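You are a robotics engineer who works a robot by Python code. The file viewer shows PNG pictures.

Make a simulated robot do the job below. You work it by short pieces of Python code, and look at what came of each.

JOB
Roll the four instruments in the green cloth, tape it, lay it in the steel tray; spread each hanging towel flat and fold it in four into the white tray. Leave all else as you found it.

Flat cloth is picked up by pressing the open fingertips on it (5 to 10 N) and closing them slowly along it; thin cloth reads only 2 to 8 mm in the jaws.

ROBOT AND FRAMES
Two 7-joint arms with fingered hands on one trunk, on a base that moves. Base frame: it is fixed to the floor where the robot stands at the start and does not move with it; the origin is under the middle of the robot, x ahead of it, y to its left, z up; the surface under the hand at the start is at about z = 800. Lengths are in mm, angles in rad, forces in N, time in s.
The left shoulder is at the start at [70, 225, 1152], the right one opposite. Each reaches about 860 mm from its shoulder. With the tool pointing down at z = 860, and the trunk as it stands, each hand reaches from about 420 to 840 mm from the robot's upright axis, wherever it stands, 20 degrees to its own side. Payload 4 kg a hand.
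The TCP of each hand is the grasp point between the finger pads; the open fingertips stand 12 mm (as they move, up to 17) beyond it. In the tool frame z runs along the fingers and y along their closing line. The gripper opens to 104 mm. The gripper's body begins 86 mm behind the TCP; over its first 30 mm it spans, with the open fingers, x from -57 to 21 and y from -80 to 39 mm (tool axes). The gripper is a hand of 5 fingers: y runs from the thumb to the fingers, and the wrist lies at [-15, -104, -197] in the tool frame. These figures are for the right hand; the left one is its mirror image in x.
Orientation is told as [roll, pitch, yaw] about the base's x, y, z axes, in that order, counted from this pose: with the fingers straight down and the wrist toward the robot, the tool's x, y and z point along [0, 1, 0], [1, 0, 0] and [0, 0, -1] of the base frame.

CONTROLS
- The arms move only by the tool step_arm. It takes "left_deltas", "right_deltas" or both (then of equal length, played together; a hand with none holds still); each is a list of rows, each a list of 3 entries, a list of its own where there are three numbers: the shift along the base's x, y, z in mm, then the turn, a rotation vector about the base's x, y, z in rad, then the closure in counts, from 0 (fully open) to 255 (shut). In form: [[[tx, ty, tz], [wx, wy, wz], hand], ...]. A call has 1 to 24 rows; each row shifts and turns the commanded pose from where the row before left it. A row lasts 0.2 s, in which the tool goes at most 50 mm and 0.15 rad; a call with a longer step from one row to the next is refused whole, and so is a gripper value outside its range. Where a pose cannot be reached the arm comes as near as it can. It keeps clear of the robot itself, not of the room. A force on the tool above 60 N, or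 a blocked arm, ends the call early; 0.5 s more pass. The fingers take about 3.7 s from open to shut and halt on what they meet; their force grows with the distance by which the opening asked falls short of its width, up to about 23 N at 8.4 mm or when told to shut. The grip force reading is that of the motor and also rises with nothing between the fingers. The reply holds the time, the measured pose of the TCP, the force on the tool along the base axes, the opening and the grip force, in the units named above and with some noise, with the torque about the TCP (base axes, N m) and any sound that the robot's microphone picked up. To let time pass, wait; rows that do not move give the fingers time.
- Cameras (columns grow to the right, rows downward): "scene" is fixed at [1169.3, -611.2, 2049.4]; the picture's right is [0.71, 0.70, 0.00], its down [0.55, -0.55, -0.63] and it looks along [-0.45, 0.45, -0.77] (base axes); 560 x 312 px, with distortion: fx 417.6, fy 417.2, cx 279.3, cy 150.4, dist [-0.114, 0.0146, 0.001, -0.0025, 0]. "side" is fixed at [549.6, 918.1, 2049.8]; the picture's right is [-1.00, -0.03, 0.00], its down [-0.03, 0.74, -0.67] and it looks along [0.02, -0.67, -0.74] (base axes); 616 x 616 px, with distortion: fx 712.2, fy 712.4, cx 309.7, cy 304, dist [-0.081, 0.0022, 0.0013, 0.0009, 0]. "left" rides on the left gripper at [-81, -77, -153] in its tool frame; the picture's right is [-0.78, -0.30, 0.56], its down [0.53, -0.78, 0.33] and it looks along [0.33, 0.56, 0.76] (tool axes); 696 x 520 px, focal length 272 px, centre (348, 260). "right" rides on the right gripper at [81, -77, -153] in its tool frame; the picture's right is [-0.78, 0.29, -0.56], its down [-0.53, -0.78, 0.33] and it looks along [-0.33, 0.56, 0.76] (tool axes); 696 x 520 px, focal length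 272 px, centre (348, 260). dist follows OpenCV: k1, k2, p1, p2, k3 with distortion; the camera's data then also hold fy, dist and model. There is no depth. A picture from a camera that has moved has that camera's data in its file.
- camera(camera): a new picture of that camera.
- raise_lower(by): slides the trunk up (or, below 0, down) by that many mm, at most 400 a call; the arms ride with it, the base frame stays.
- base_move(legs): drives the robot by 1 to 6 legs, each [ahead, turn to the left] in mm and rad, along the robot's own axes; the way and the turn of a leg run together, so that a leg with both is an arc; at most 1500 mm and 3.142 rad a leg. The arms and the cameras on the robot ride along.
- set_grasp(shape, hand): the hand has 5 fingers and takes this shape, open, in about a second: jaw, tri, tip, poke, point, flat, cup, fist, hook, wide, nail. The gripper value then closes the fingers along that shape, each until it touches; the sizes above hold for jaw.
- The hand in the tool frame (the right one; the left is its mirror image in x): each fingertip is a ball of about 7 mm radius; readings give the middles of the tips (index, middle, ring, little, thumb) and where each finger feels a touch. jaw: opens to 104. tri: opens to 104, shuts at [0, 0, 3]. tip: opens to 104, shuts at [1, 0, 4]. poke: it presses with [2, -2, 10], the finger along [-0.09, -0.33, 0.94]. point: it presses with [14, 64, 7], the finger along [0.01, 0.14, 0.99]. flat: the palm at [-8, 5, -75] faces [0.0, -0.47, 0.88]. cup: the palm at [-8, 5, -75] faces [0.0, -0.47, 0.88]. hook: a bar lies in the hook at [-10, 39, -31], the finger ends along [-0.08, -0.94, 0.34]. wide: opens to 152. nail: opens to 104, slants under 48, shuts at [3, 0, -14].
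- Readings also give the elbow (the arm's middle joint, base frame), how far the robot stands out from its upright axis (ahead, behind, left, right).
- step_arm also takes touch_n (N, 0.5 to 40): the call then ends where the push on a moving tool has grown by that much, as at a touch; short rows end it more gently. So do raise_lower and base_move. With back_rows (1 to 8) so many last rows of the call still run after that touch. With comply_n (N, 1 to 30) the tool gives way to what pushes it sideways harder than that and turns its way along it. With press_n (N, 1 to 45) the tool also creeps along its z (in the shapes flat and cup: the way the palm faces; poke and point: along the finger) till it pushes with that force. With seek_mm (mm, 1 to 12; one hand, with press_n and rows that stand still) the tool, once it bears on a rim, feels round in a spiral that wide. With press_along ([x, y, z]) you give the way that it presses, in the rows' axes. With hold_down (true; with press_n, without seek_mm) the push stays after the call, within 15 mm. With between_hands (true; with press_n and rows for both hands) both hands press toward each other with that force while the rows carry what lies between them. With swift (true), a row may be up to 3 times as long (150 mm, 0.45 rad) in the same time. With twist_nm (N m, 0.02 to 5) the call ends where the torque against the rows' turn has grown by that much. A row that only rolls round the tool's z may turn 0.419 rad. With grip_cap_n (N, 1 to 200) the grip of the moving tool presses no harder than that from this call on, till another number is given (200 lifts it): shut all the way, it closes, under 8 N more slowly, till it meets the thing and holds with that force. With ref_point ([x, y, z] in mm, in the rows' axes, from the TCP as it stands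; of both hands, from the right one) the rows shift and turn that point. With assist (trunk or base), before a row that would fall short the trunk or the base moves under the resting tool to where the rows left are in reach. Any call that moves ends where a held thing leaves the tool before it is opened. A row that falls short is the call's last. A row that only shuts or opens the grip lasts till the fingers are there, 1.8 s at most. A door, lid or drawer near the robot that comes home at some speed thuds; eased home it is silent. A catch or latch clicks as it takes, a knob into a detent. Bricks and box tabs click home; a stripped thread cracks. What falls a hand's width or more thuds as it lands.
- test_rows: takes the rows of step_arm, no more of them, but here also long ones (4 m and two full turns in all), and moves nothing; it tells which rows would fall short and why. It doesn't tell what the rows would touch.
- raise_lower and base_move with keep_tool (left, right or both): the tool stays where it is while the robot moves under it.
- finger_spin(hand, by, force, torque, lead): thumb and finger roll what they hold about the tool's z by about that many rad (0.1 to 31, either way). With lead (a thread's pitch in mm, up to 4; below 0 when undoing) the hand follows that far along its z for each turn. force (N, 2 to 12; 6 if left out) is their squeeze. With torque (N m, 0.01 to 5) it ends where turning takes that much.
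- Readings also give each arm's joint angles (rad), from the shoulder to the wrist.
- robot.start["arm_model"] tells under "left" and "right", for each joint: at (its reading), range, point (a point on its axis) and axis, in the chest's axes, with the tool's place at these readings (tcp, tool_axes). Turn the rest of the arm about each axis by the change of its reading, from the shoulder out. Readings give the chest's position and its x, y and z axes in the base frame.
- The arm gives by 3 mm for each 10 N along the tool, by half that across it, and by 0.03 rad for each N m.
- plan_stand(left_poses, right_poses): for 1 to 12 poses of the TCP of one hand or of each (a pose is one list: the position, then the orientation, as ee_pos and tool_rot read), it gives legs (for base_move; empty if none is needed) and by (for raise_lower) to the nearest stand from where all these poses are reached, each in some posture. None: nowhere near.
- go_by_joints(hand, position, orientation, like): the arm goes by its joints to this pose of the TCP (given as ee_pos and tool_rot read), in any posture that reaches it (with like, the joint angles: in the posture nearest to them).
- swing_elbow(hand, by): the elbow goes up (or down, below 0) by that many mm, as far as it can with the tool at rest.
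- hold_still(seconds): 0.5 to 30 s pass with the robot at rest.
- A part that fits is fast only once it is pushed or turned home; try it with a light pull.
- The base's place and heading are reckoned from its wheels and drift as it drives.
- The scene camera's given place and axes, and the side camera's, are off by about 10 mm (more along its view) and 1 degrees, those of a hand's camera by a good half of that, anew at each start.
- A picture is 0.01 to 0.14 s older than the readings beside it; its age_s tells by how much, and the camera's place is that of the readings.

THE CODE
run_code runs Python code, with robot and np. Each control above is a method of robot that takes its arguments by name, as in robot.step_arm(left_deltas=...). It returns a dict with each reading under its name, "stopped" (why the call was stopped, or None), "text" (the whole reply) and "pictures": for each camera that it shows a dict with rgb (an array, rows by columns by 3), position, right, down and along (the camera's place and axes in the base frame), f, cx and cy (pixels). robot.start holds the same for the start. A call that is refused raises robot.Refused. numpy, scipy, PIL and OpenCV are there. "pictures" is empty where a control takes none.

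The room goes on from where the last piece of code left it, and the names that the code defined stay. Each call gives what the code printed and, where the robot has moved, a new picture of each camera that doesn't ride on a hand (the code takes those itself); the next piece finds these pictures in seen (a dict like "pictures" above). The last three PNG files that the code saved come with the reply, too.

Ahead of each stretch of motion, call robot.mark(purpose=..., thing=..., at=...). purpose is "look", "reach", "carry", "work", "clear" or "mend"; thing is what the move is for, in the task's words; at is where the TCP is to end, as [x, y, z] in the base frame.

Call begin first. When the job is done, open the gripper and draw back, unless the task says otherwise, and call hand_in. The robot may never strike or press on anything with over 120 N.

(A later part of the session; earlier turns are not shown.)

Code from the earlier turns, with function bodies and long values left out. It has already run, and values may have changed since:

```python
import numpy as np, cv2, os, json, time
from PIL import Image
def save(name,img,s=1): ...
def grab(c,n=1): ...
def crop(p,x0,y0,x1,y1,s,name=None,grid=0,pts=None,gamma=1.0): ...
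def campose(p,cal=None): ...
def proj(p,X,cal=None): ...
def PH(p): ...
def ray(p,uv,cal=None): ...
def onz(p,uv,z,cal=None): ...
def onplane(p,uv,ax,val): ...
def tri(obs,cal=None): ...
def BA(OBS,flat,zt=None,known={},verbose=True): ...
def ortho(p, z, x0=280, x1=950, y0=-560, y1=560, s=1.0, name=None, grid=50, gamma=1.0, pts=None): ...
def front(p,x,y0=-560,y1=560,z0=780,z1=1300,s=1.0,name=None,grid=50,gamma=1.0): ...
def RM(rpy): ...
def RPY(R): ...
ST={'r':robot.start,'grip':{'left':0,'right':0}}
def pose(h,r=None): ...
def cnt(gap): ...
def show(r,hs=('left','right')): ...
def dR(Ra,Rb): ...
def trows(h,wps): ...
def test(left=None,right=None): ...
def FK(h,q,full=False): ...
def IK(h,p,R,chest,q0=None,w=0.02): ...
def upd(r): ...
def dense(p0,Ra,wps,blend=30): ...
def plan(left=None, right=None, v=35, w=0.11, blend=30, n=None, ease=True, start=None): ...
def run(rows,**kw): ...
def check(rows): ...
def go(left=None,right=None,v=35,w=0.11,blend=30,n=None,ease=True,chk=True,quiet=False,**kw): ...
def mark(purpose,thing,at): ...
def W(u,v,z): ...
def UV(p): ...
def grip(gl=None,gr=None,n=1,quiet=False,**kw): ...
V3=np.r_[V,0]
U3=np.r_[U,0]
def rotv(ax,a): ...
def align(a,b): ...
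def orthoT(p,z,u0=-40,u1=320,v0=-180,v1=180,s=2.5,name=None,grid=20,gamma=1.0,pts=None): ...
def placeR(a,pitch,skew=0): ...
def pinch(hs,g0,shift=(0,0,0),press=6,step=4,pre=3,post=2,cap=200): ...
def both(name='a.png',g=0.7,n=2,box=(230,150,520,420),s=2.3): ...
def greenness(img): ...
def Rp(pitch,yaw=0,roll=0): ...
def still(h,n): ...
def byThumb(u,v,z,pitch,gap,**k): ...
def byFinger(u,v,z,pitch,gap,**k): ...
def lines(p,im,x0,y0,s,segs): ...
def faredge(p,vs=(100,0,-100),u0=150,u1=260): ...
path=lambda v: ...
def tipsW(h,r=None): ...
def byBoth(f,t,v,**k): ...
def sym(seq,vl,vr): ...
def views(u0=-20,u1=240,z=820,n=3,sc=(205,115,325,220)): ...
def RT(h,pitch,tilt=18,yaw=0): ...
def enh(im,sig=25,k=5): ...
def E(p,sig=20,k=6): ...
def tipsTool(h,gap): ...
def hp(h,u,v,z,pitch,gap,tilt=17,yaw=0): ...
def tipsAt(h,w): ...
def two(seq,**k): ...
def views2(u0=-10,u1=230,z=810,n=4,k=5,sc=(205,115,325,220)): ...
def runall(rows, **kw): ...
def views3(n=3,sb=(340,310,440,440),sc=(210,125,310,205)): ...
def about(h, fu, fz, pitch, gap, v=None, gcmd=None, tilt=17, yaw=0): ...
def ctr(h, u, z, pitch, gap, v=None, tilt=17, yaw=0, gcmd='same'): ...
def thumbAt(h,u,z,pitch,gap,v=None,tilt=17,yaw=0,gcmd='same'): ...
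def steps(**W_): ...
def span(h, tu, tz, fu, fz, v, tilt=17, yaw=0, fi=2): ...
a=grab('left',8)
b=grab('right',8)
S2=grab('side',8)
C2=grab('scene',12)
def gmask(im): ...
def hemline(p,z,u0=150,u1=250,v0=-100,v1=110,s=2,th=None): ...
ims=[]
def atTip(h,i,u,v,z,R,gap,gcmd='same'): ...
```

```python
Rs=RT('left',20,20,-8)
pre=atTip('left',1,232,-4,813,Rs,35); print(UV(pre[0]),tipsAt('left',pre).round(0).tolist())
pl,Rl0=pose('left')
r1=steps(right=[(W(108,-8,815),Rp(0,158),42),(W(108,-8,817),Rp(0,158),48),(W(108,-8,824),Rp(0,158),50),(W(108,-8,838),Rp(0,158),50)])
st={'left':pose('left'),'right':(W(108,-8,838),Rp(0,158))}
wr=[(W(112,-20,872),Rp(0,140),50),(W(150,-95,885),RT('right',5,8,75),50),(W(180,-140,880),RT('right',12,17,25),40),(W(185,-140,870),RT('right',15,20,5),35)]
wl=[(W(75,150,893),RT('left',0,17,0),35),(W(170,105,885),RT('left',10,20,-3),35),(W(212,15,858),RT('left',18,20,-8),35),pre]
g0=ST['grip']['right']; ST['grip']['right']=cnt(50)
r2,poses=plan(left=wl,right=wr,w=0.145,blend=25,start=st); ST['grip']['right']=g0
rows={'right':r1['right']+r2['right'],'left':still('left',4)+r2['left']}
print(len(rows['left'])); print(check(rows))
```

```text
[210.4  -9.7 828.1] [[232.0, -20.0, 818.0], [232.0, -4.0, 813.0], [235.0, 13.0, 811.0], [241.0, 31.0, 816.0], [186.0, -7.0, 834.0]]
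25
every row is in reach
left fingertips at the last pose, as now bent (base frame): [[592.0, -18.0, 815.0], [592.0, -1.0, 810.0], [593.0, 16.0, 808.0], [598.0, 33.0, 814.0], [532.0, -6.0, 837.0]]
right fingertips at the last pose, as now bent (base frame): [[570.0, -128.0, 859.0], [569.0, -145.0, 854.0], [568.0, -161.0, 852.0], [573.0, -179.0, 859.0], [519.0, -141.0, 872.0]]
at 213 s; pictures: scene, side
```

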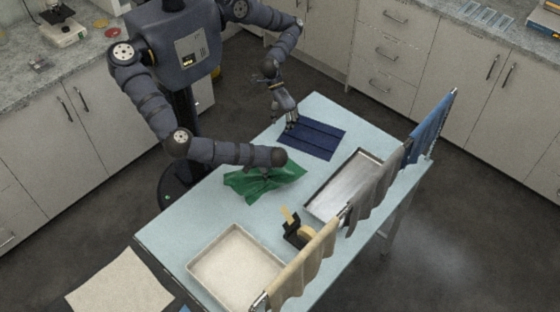

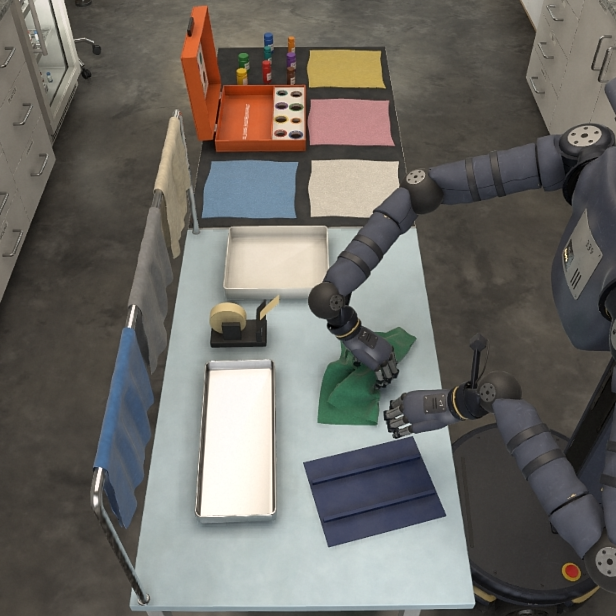

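```python
pre=atTip('left',1,232,-4,813,Rs,42)
r1=steps(right=[(W(107,-8,814.5),Rp(0,158),44),(W(105.5,-7.5,816),Rp(0,158),50),(W(104,-7,819),Rp(0,158),56),(W(104,-7,826),Rp(0,158),58),(W(104,-7,840),Rp(0,158),58)])
st={'left':pose('left'),'right':(W(104,-7,840),Rp(0,158))}
wr=[(W(110,-20,875),Rp(0,142),58),(W(150,-95,885),RT('right',5,8,75),50),(W(180,-140,880),RT('right',12,17,25),40),(W(185,-140,870),RT('right',15,20,5),40)]
wl=[(W(75,150,893),RT('left',0,17,0),42),(W(170,105,885),RT('left',10,20,-3),42),(W(212,15,860),RT('left',18,20,-8),42),pre]
g0=ST['grip']['right']; ST['grip']['right']=cnt(58)
r2,poses=plan(left=wl,right=wr,w=0.145,blend=25,start=st); ST['grip']['right']=g0
rows={'right':r1['right']+r2['right'],'left':still('left',5)+r2['left']}
t=check(rows); print(t[:40]); assert 'every row' in t
mark('reach','green cloth',pre[0])
r=runall(rows); show(r); print(tipsW('left'))
a,b,S2,C2=views3(3,(310,290,450,450),(200,115,320,220))
Image.fromarray(np.hstack([orthoT(p,805,-40,300,-200,140,1.45,None,20,0.7) for p in (a,b,C2)])).save('c.png')
```

```text
every row is in reach
left fingertips at
t 218.7 stopped: None
  left [560.8  -7.5 828.7] rpy [-20.3  19.7  -5. ] F [-0.9  2.9  1.2] gap 42.4 gf 0.0
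  right [ 545.9 -138.9  868. ] rpy [20.3 14.4  8.4] F [-0.2  0.5  2.2] gap 39.8 gf 0.2
   left joints allow a turn about the tool's z of [1.571, -1.571]
   right joints allow a turn about the tool's z of [2.443, -2.094]
[[232.1 -20.3 817.4]
 [233.1  -4.3 811.6]
 [235.   12.3 809.7]
 [240.8  29.7 814.9]
 [179.   -6.  835.6]]
at 219 s; pictures: scene, side, a.png, b.png, c.png
```

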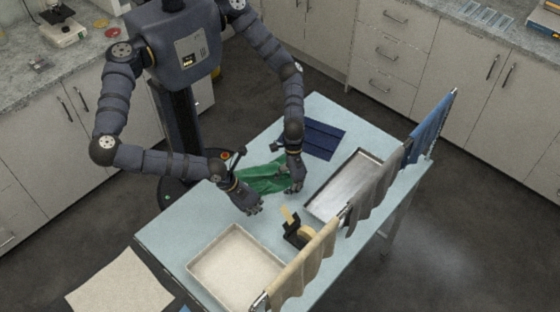

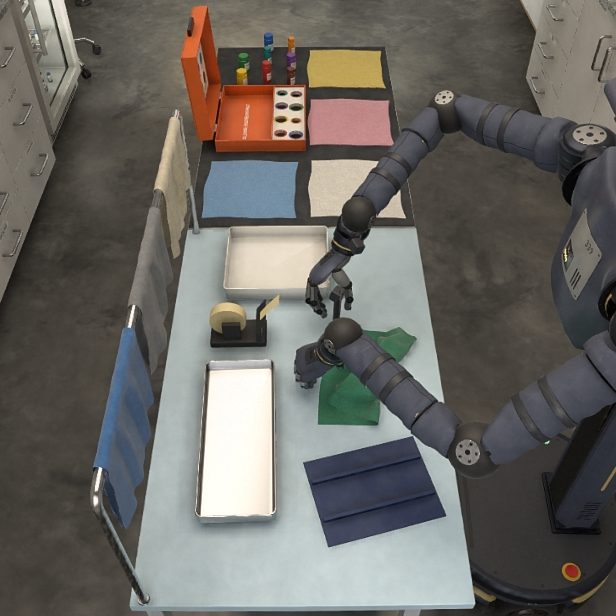

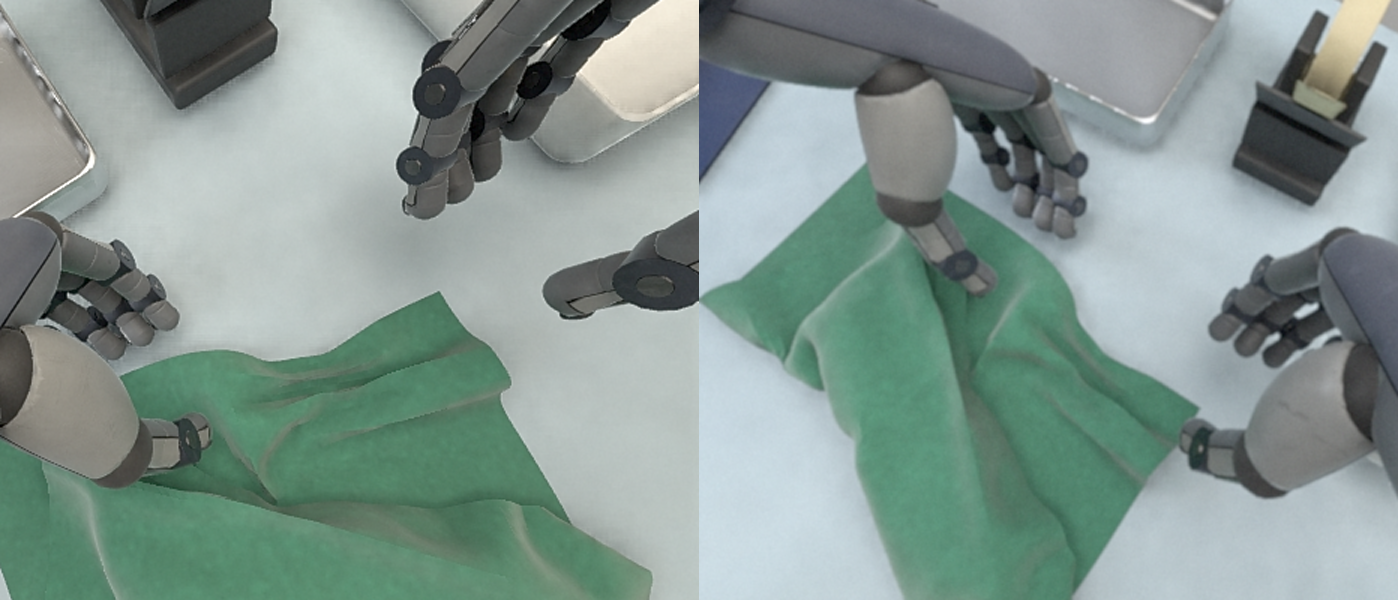

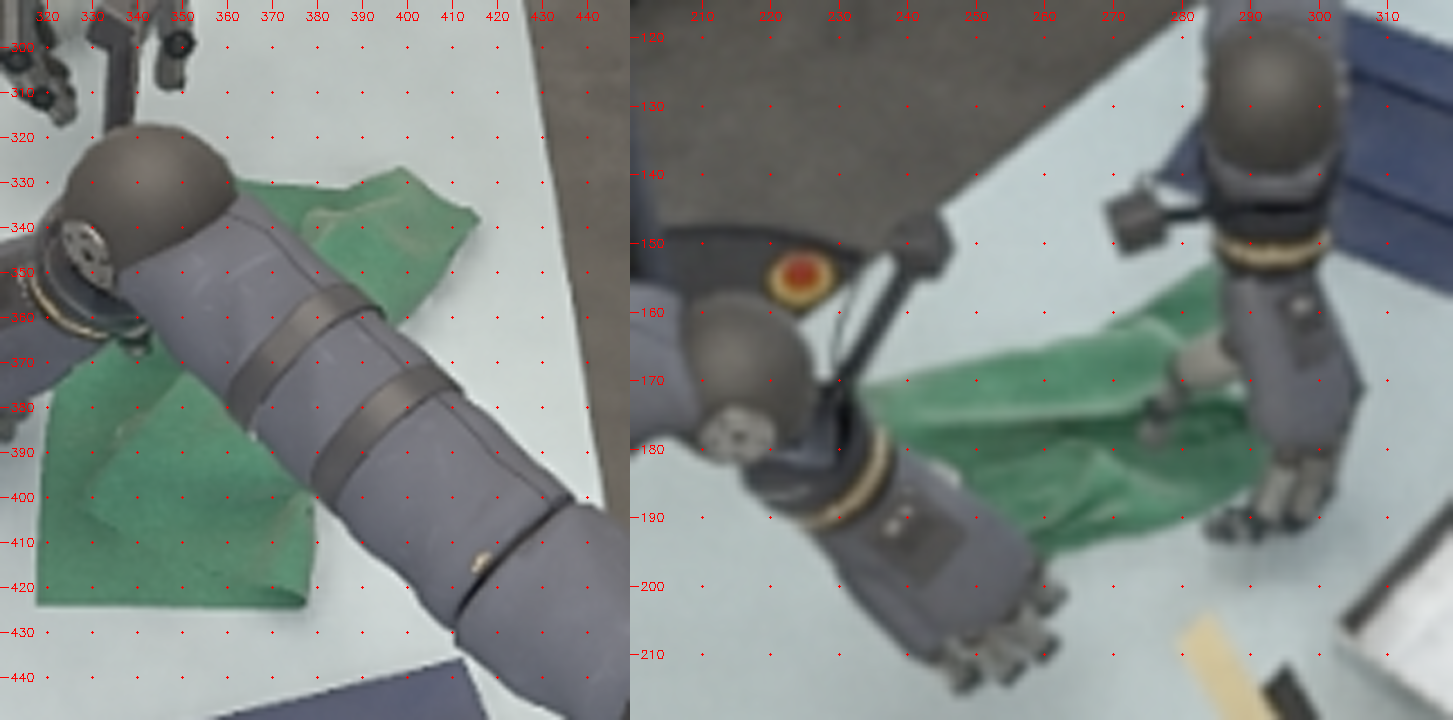

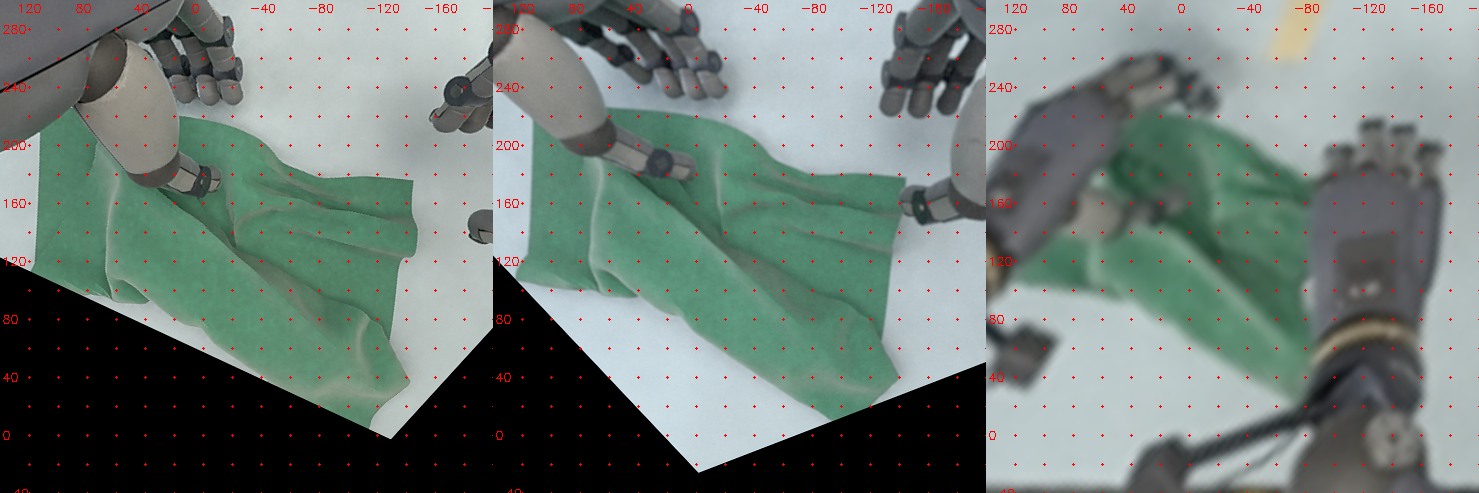

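```python
a=grab('left',8); b=grab('right',8); C2=grab('scene',12)
ims=[]
for z in (802,807,812,817):
    im=np.full((320,840,3),255,np.uint8)
    for p,col in ((b,(255,0,0)),(C2,(0,0,255)),(a,(200,0,200))):
        for u,v in hemline(p,z,160,240): cv2.circle(im,(int((110-v)*4),int((240-u)*4)),1,col,-1)
    for v in range(-100,111,20): cv2.putText(im,str(v),(int((110-v)*4)-10,12),0,0.4,(0,0,0),1); cv2.line(im,(int((110-v)*4),14),(int((110-v)*4),400),(220,220,220),1)
    for u in range(160,240,20): cv2.putText(im,str(u),(2,int((240-u)*4)),0,0.4,(0,0,0),1)
    cv2.putText(im,'z=%d'%z,(700,50),0,0.7,(0,0,0),2); ims.append(im)
Image.fromarray(np.vstack([np.hstack(ims[:2]),np.hstack(ims[2:])])).save('a.png')
Image.fromarray(np.hstack([orthoT(p,818,-20,250,-160,140,2.6,None,20,0.8) for p in (a,b)])).save('b.png')
print(UV(campose(a)[0]),UV(campose(b)[0]))
Image.fromarray(np.hstack([crop(a,200,230,696,520,1.6,gamma=0.8)[:460],crop(b,0,150,340,520,2.0,gamma=0.8)[:460]])).save('c.png')
```

```text
[ 187.1  -32.6 1018.5] [ 155.2 -120.4 1060.3]
at 219 s; pictures: a.png, b.png, c.png
```

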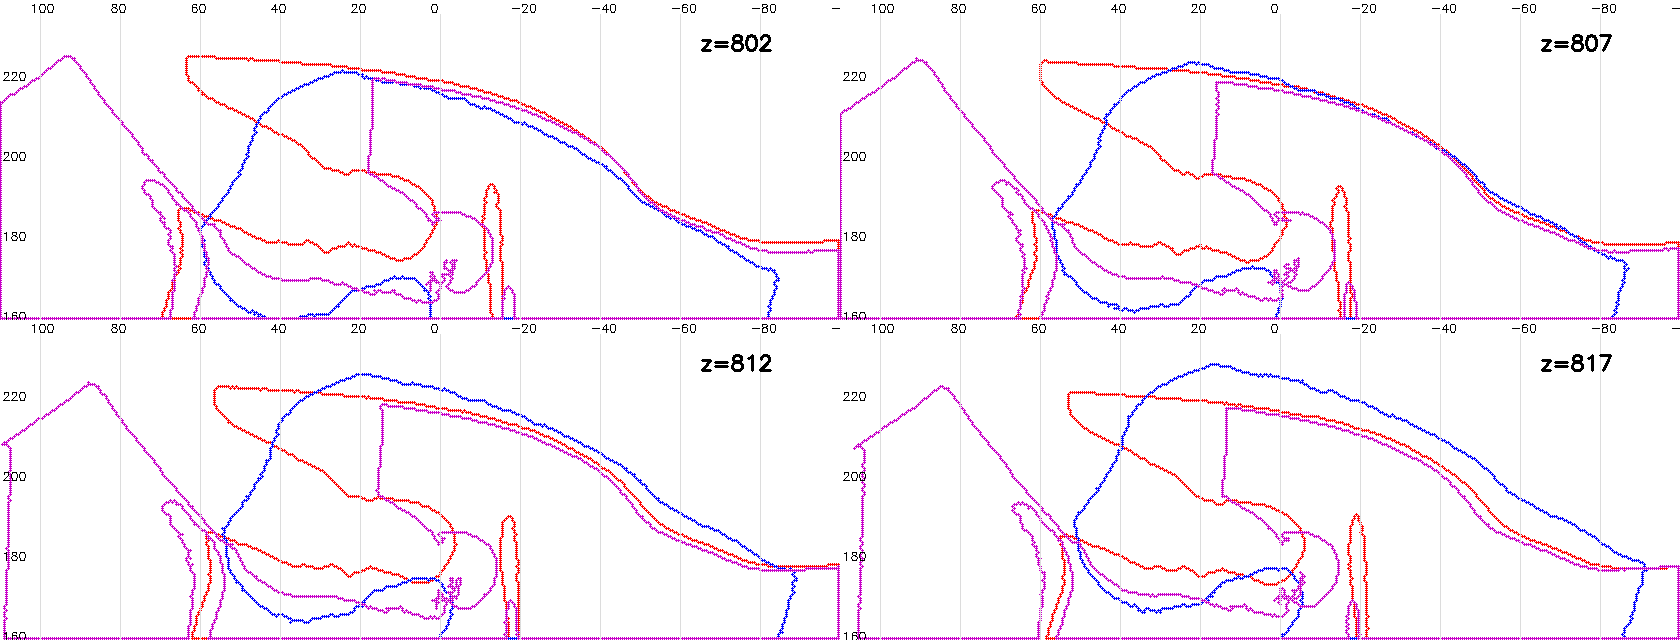

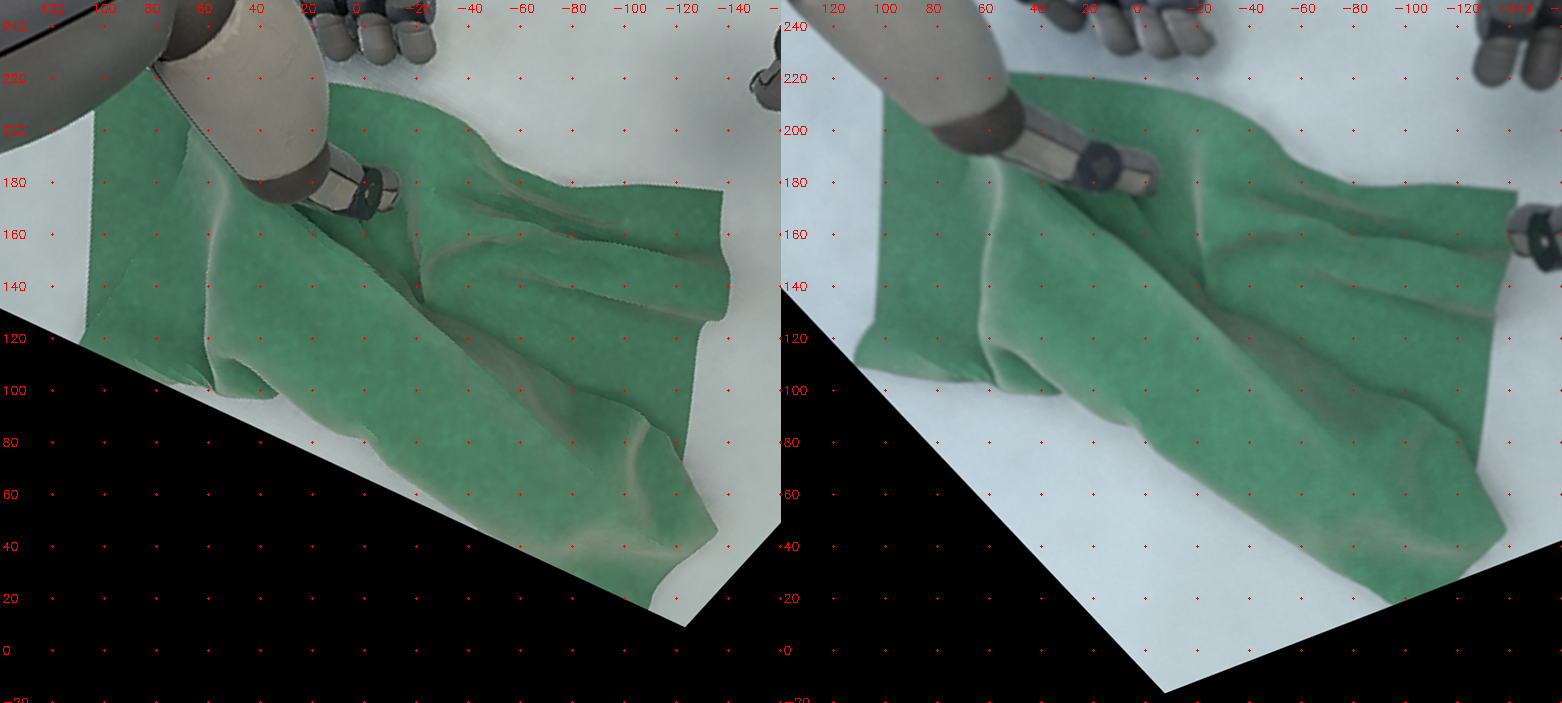

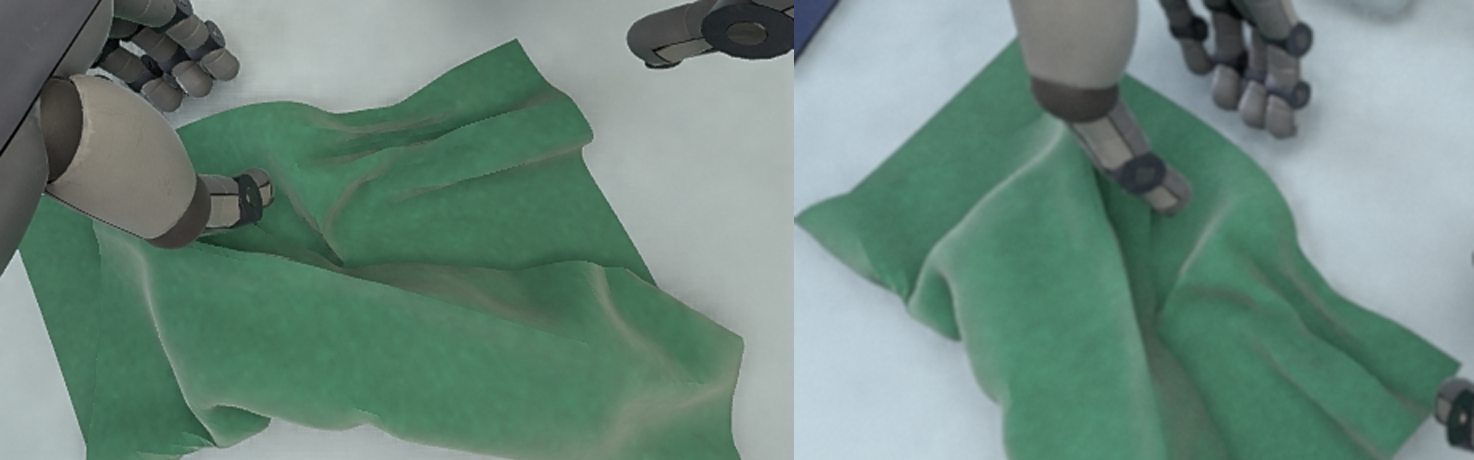

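```python
def camAt(h,w): return UV(w[0]+w[1]@np.array([-81 if h=='left' else 81,-77,-153.]))
Rpin=RT('right',8,15,10)
pin=atTip('right',1,170,-98,812,Rpin,16); pin2=atTip('right',1,190,-68,809,RT('right',8,15,22),16)
print(tipsAt('right',pin).round(0).tolist(),camAt('right',pin)); print(tipsAt('right',pin2).round(0).tolist(),camAt('right',pin2))
Rq=RT('left',15,14,-32)
p1=atTip('left',1,190,28,812.5,Rq,75); p2=atTip('left',1,148,50,812.5,RT('left',15,14,-20),75)
for w in (p1,p2,pre): print(UV(w[0]),tipsAt('left',w).round(0).tolist(),camAt('left',w))
pts=[W(*q) for w in (p1,p2) for q in tipsAt('left',w)]+[W(*q) for w in (pin,pin2) for q in tipsAt('right',w)]
orthoT(b,815,-20,250,-160,140,3.6,'a.png',20,0.8,pts)
```

```text
[[168.0, -82.0, 816.0], [170.0, -98.0, 812.0], [174.0, -115.0, 811.0], [179.0, -132.0, 819.0], [139.0, -93.0, 820.0]] [ 96.  -62.4 998.3]
[[185.0, -53.0, 813.0], [190.0, -68.0, 809.0], [197.0, -84.0, 808.0], [206.0, -99.0, 816.0], [158.0, -70.0, 817.0]] [110.2 -48.6 995.3]
[150.   42.  830.1] [[182.0, 14.0, 816.0], [190.0, 28.0, 812.0], [200.0, 42.0, 812.0], [212.0, 55.0, 819.0], [112.0, 65.0, 839.0]] [ 101.7   23.1 1012.3]
[105.9  55.3 830.1] [[143.0, 34.0, 816.0], [148.0, 50.0, 812.0], [155.0, 66.0, 812.0], [164.0, 81.0, 819.0], [64.0, 70.0, 839.0]] [  62.7   26.8 1012.3]
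[207.2  -9.3 829.3] [[232.0, -20.0, 818.0], [232.0, -4.0, 813.0], [235.0, 13.0, 811.0], [241.0, 31.0, 816.0], [179.0, -6.0, 837.0]] [ 190.3  -30.9 1016.8]
at 219 s; pictures: a.png
```

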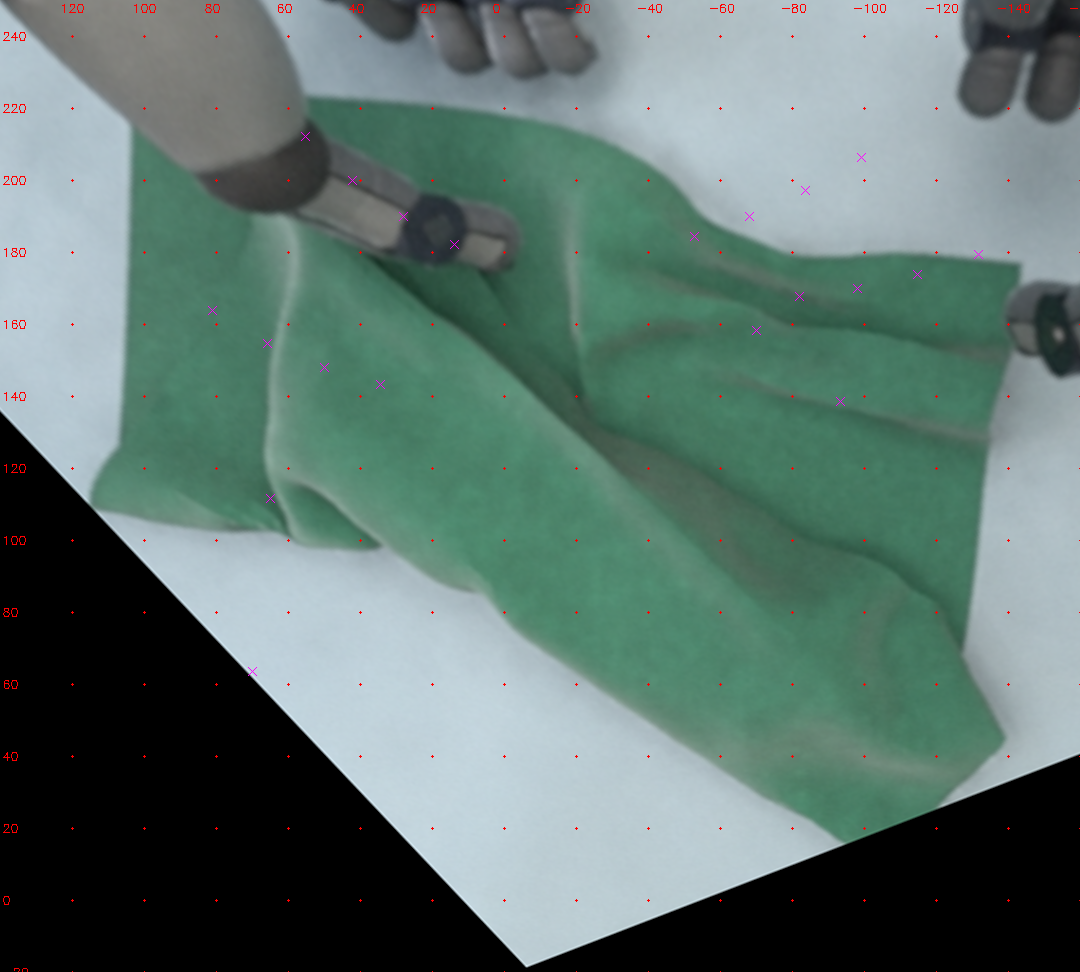

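```python
pin=atTip('right',1,168,-98,808.5,Rpin,16)
p1=atTip('left',1,172,7,813,RT('left',15,14,-34),70); p2=atTip('left',1,138,32,813,RT('left',15,14,-22),70)
up=lambda w,dz,d=(0,0): (w[0]+d[0]*U3+d[1]*V3+[0,0,dz],)+tuple(w[1:])
wl=[(W(195,2,853),RT('left',18,18,-16),70),up(p1,26,(4,-2)),p1]
wr=[(W(172,-118,860),RT('right',12,18,8),16),up(pin,22),pin]
mark('mend','green cloth',p2[0])
rows,_=plan(left=wl,right=wr,v=22,blend=12); t=check(rows); print(len(rows['left']),t[:40]); assert 'every row' in t
r=runall(rows); show(r); print(tipsW('left'),tipsW('right'))
rows,_=plan(left=[p2],n=7); r=runall(rows); show(r)
a,b,S2,C2=views3(3,(310,290,450,450),(200,115,320,220))
Image.fromarray(np.hstack([orthoT(p,810,-40,300,-200,140,1.45,None,20,0.7) for p in (a,b,S2)])).save('c.png')
```

```text
7 every row is in reach
left fingertips at
t 220.5 stopped: None
  left [486.6  18.5 831.3] rpy [-14.   15.2 -31. ] F [ 0.1 -0.7  0.3] gap 70.2 gf 0.0
  right [510.8 -91.8 817.5] rpy [14.7  8.1 13. ] F [-0.1 -0.2  5.5] gap 16.2 gf 0.1
   right_touch [None, None, [-31.0, 14.0, 8.2], None, None]
   left joints allow a turn about the tool's z of [1.92, -2.618]
   right joints allow a turn about the tool's z of [2.618, -0.349]
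[[163.6  -7.1 818.6]
 [172.3   6.8 813.4]
 [181.2  21.4 814. ]
 [195.8  33.9 821.9]
 [ 99.3  43.8 840.1]] [[ 166.3  -81.5  812.8]
 [ 168.1  -98.2  808.5]
 [ 171.1 -113.8  809. ]
 [ 178.6 -131.2  816.1]
 [ 136.8  -92.6  817.6]]
t 222.4 stopped: None
  left [449.6  33.4 829.9] rpy [-14.   14.8 -18.7] F [-0.8  0.8  0.8] gap 70.4 gf 0.2
  right [510.4 -92.3 817.2] rpy [14.6  8.2 13. ] F [-0.9 -0.4  6. ] gap 16.4 gf 0.1
   right_touch [None, None, [-31.2, 14.6, 8.2], None, None]
   left joints allow a turn about the tool's z of [3.316, -2.269]
at 222 s; pictures: scene, side, a.png, b.png, c.png
```

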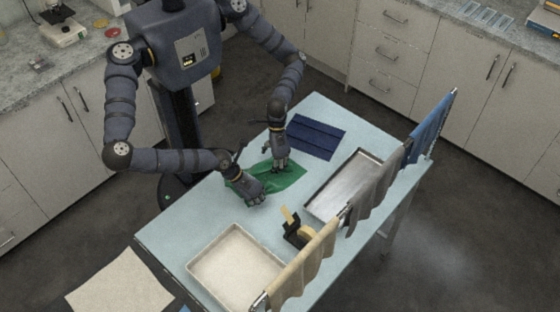

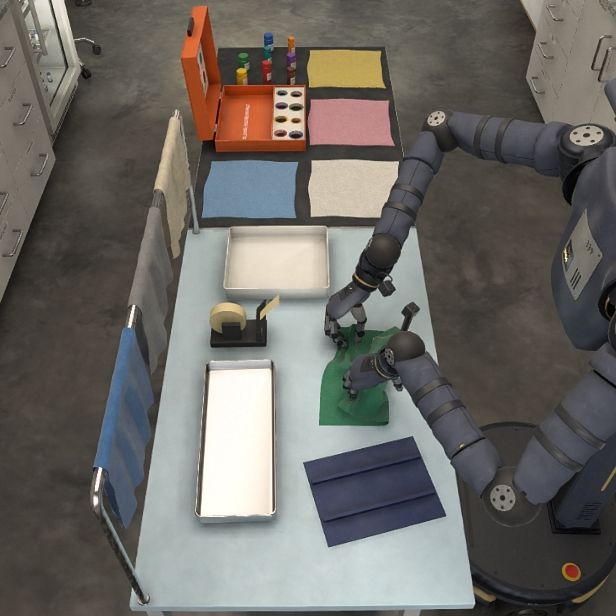

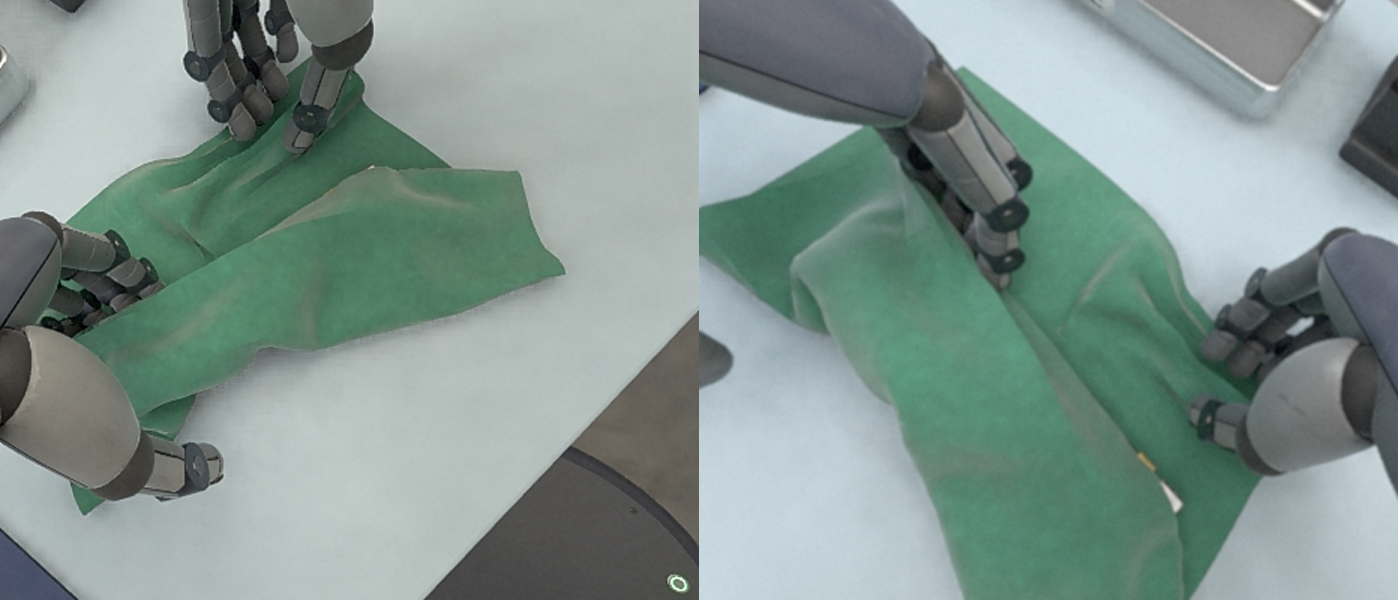

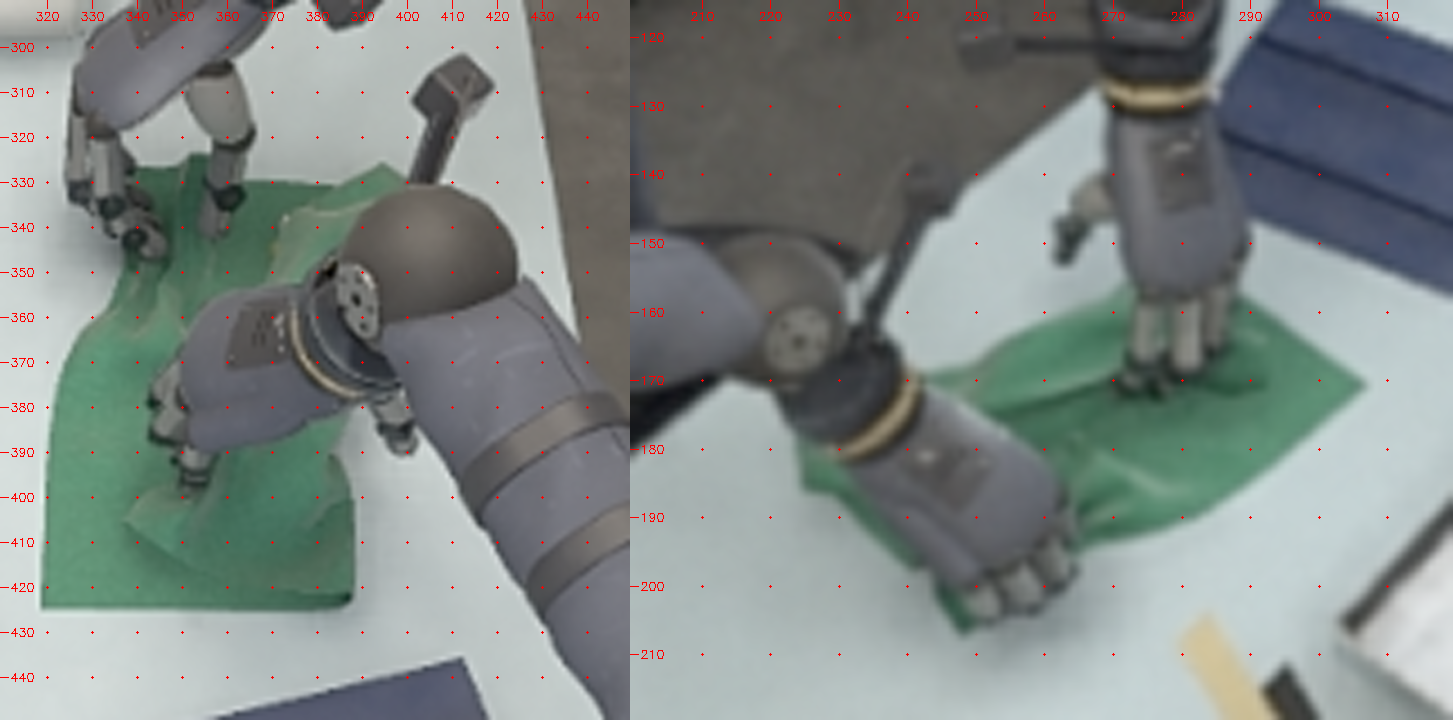

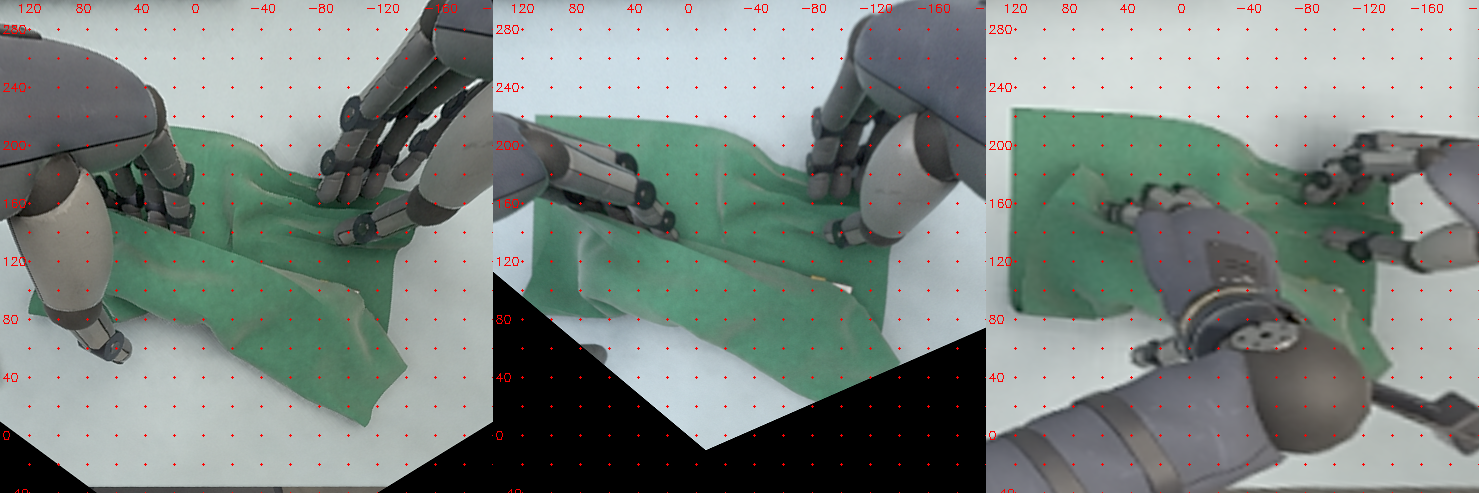

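```python
pre=atTip('left',1,234,-2,813,Rs,42)
wl=[up(p2,4,(12,-5)),(W(140,25,858),RT('left',17,16,-16),55),(W(200,-2,852),RT('left',20,20,-10),42),pre]
mark('reach','green cloth',pre[0])
rows,_=plan(left=wl,v=24,blend=14); t=check(rows); print(len(rows['left']),t[:40]); assert 'every row' in t
r=runall(rows); show(r,['left'])
pin2=atTip('right',1,176,-72,808.5,RT('right',8,15,18),16)
mark('work','green cloth',pin2[0])
rows,_=plan(right=[pin2],n=6); t=check(rows); print(t[:40]); assert 'every row' in t
r=runall(rows,press_n=5); show(r,['right']); print(tipsW('right'))
a,b,S2,C2=views3(3,(310,290,450,450),(230,145,320,220))
Image.fromarray(np.hstack([orthoT(p,805,-40,300,-200,140,1.45,None,20,0.7) for p in (a,b,C2)])).save('c.png')
```

```text
8 every row is in reach
left fingertips at
t 224.5 stopped: None
  left [562.3  -5.2 828.7] rpy [-19.9  20.2  -5. ] F [0.  1.  2.3] gap 41.2 gf 0.0
   right_touch [None, None, [-30.8, 14.2, 8.0], None, None]
   left joints allow a turn about the tool's z of [1.571, -1.396]
every row is in reach
right fingertips a
t 226.2 stopped: None
  right [516.6 -68.8 818.1] rpy [15.1  7.8 21.2] F [-1.4 -1.3  3.7] gap 16.4 gf 0.1
   right_touch [None, None, [-30.7, 14.3, 7.7], None, None]
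   right joints allow a turn about the tool's z of [2.793, -0.175]
[[ 171.9  -57.1  813.5]
 [ 176.   -73.3  809.1]
 [ 182.6  -89.   807.3]
 [ 191.1 -104.5  816.5]
 [ 144.2  -72.2  818.1]]
at 226 s; pictures: scene, side, a.png, b.png, c.png
```

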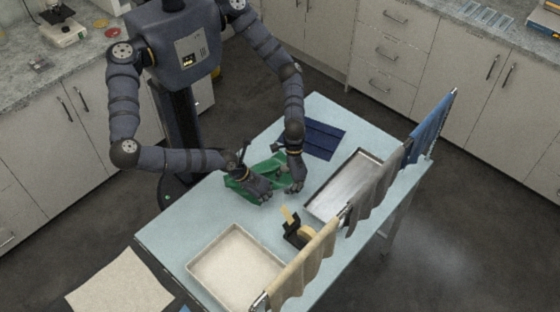

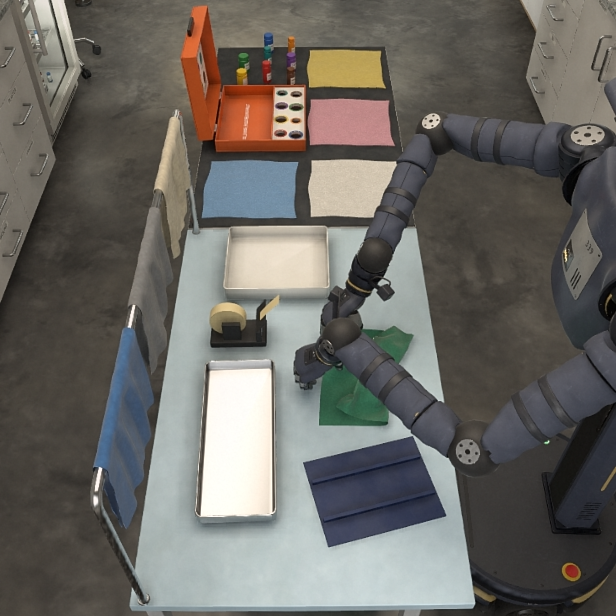

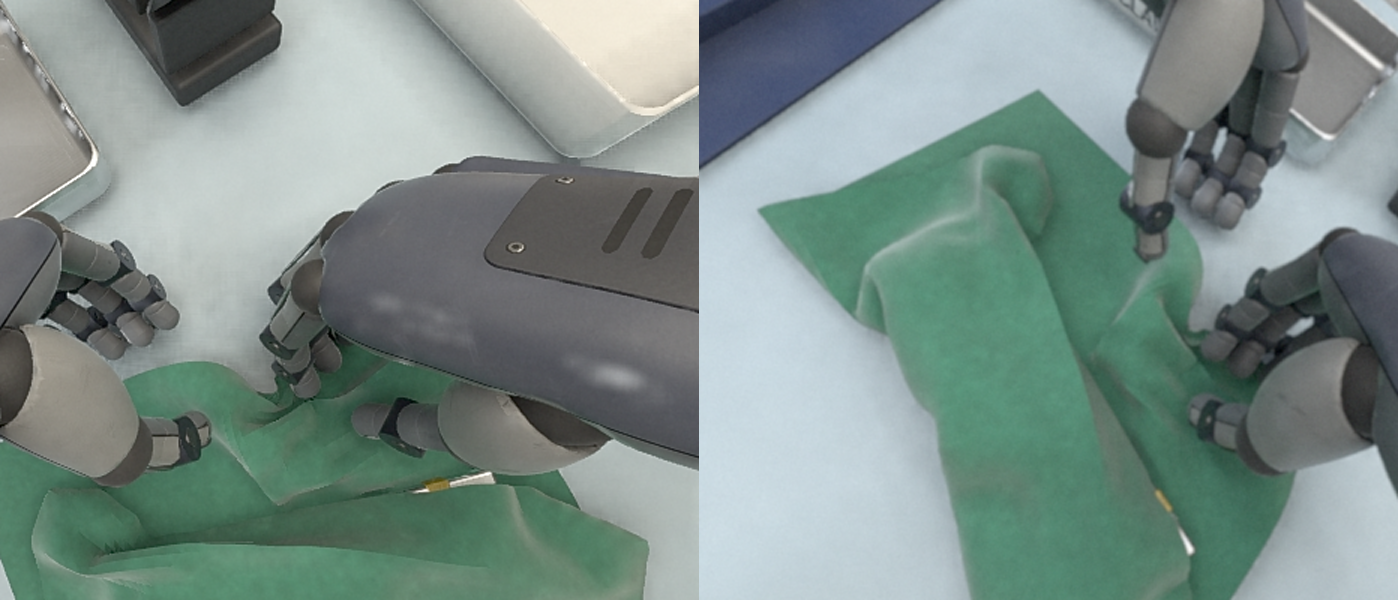

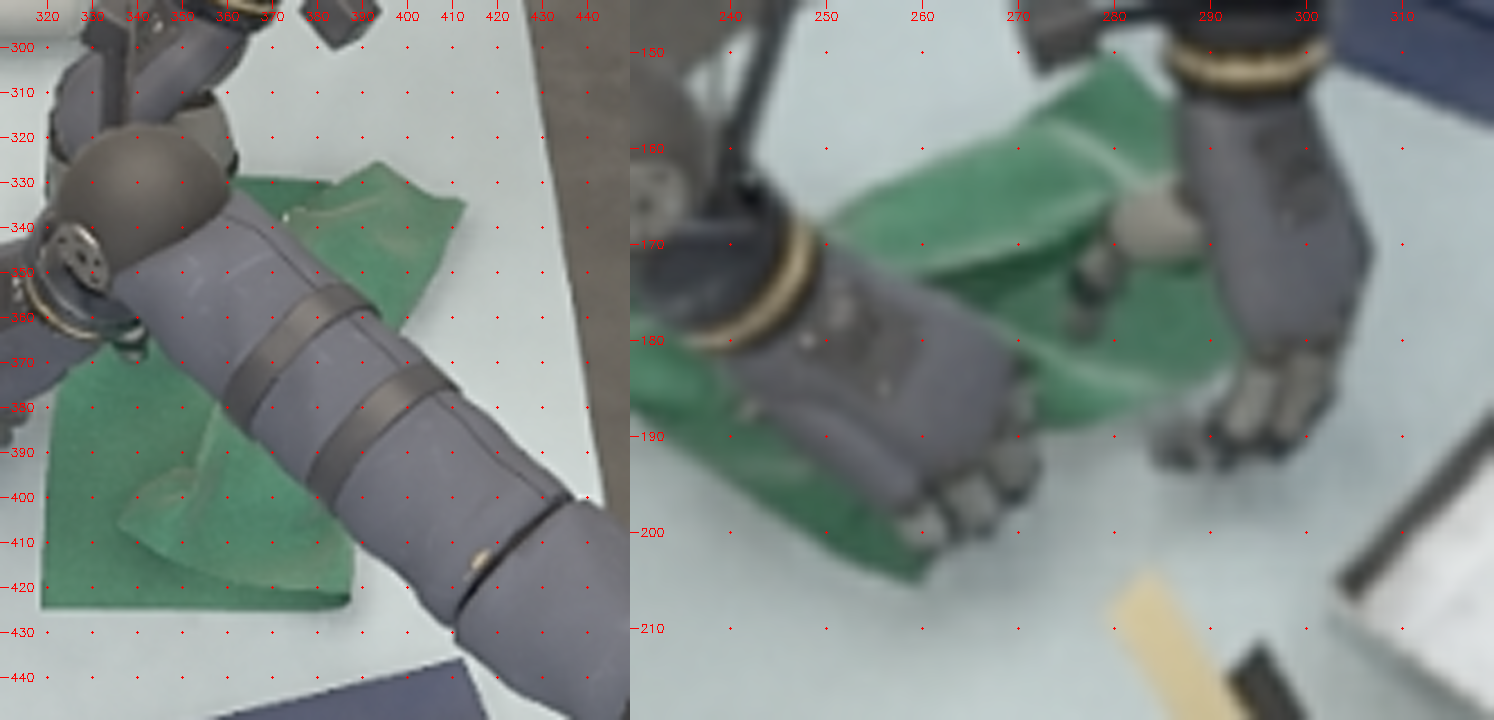

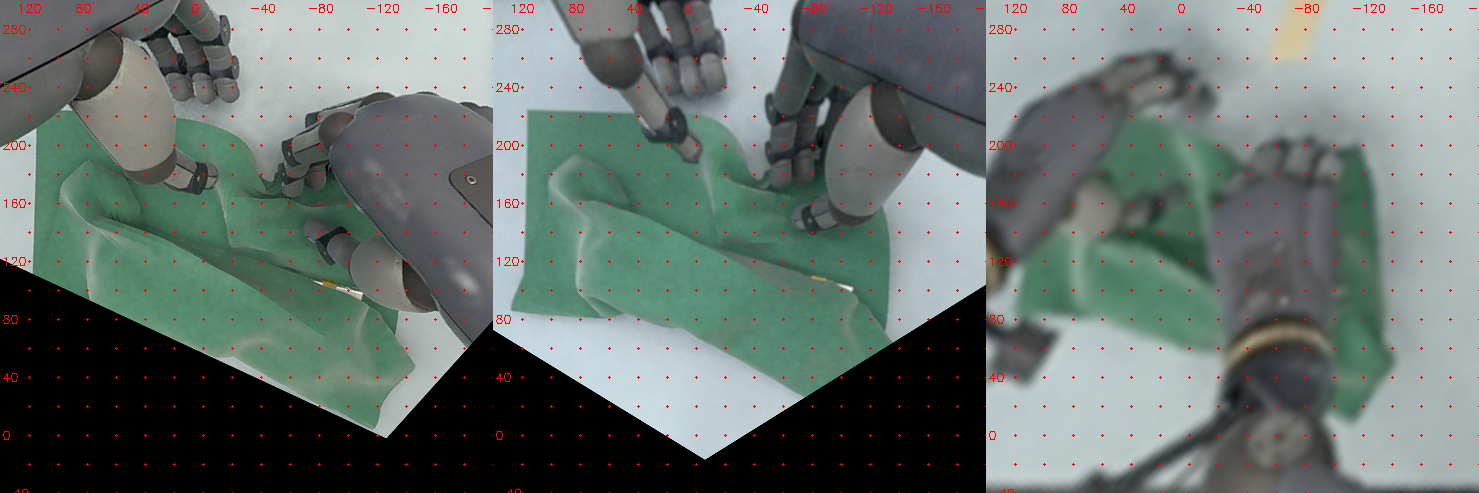

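```python
def hemplot(ps,zs,u0,u1,v0,v1,s=5,name='a.png'):
    ims=[]; cols={'right':(255,0,0),'scene':(0,0,255),'left':(200,0,200),'side':(0,150,0)}
    for z in zs:
        im=np.full((int((u1-u0)*s),int((v1-v0)*s),3),255,np.uint8)
        for v in range(-200,200,10):
            cv2.line(im,(int((v1-v)*s),14),(int((v1-v)*s),4000),(225,225,225),1)
            if v%20==0: cv2.putText(im,str(v),(int((v1-v)*s)-10,12),0,0.4,(0,0,0),1)
        for u in range(-100,400,10): cv2.putText(im,str(u),(2,int((u1-u)*s)+4),0,0.4,(0,0,0),1); cv2.line(im,(28,int((u1-u)*s)),(4000,int((u1-u)*s)),(225,225,225),1)
        for p in ps:
            for u,v in hemline(p,z,u0,u1,v0,v1,3): cv2.circle(im,(int((v1-v)*s),int((u1-u)*s)),1,cols[p['name']],-1)
        cv2.putText(im,'z=%d'%z,(im.shape[1]-100,50),0,0.7,(0,0,0),2); ims.append(im)
    Image.fromarray(np.vstack([np.hstack(ims[:2]),np.hstack(ims[2:])])).save(name)
a=grab('left',8); b=grab('right',8); C2=grab('scene',14)
hemplot((a,b,C2),(802,809,816,823),160,235,-70,70)
Image.fromarray(np.hstack([crop(a,300,270,460,410,4.5,gamma=0.8),crop(b,230,170,390,310,4.5,gamma=0.8)])).save('b.png')
crop(C2,262,168,302,200,22,'c.png',0,None,0.8)
```

```text
at 226 s; pictures: a.png, b.png, c.png
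```

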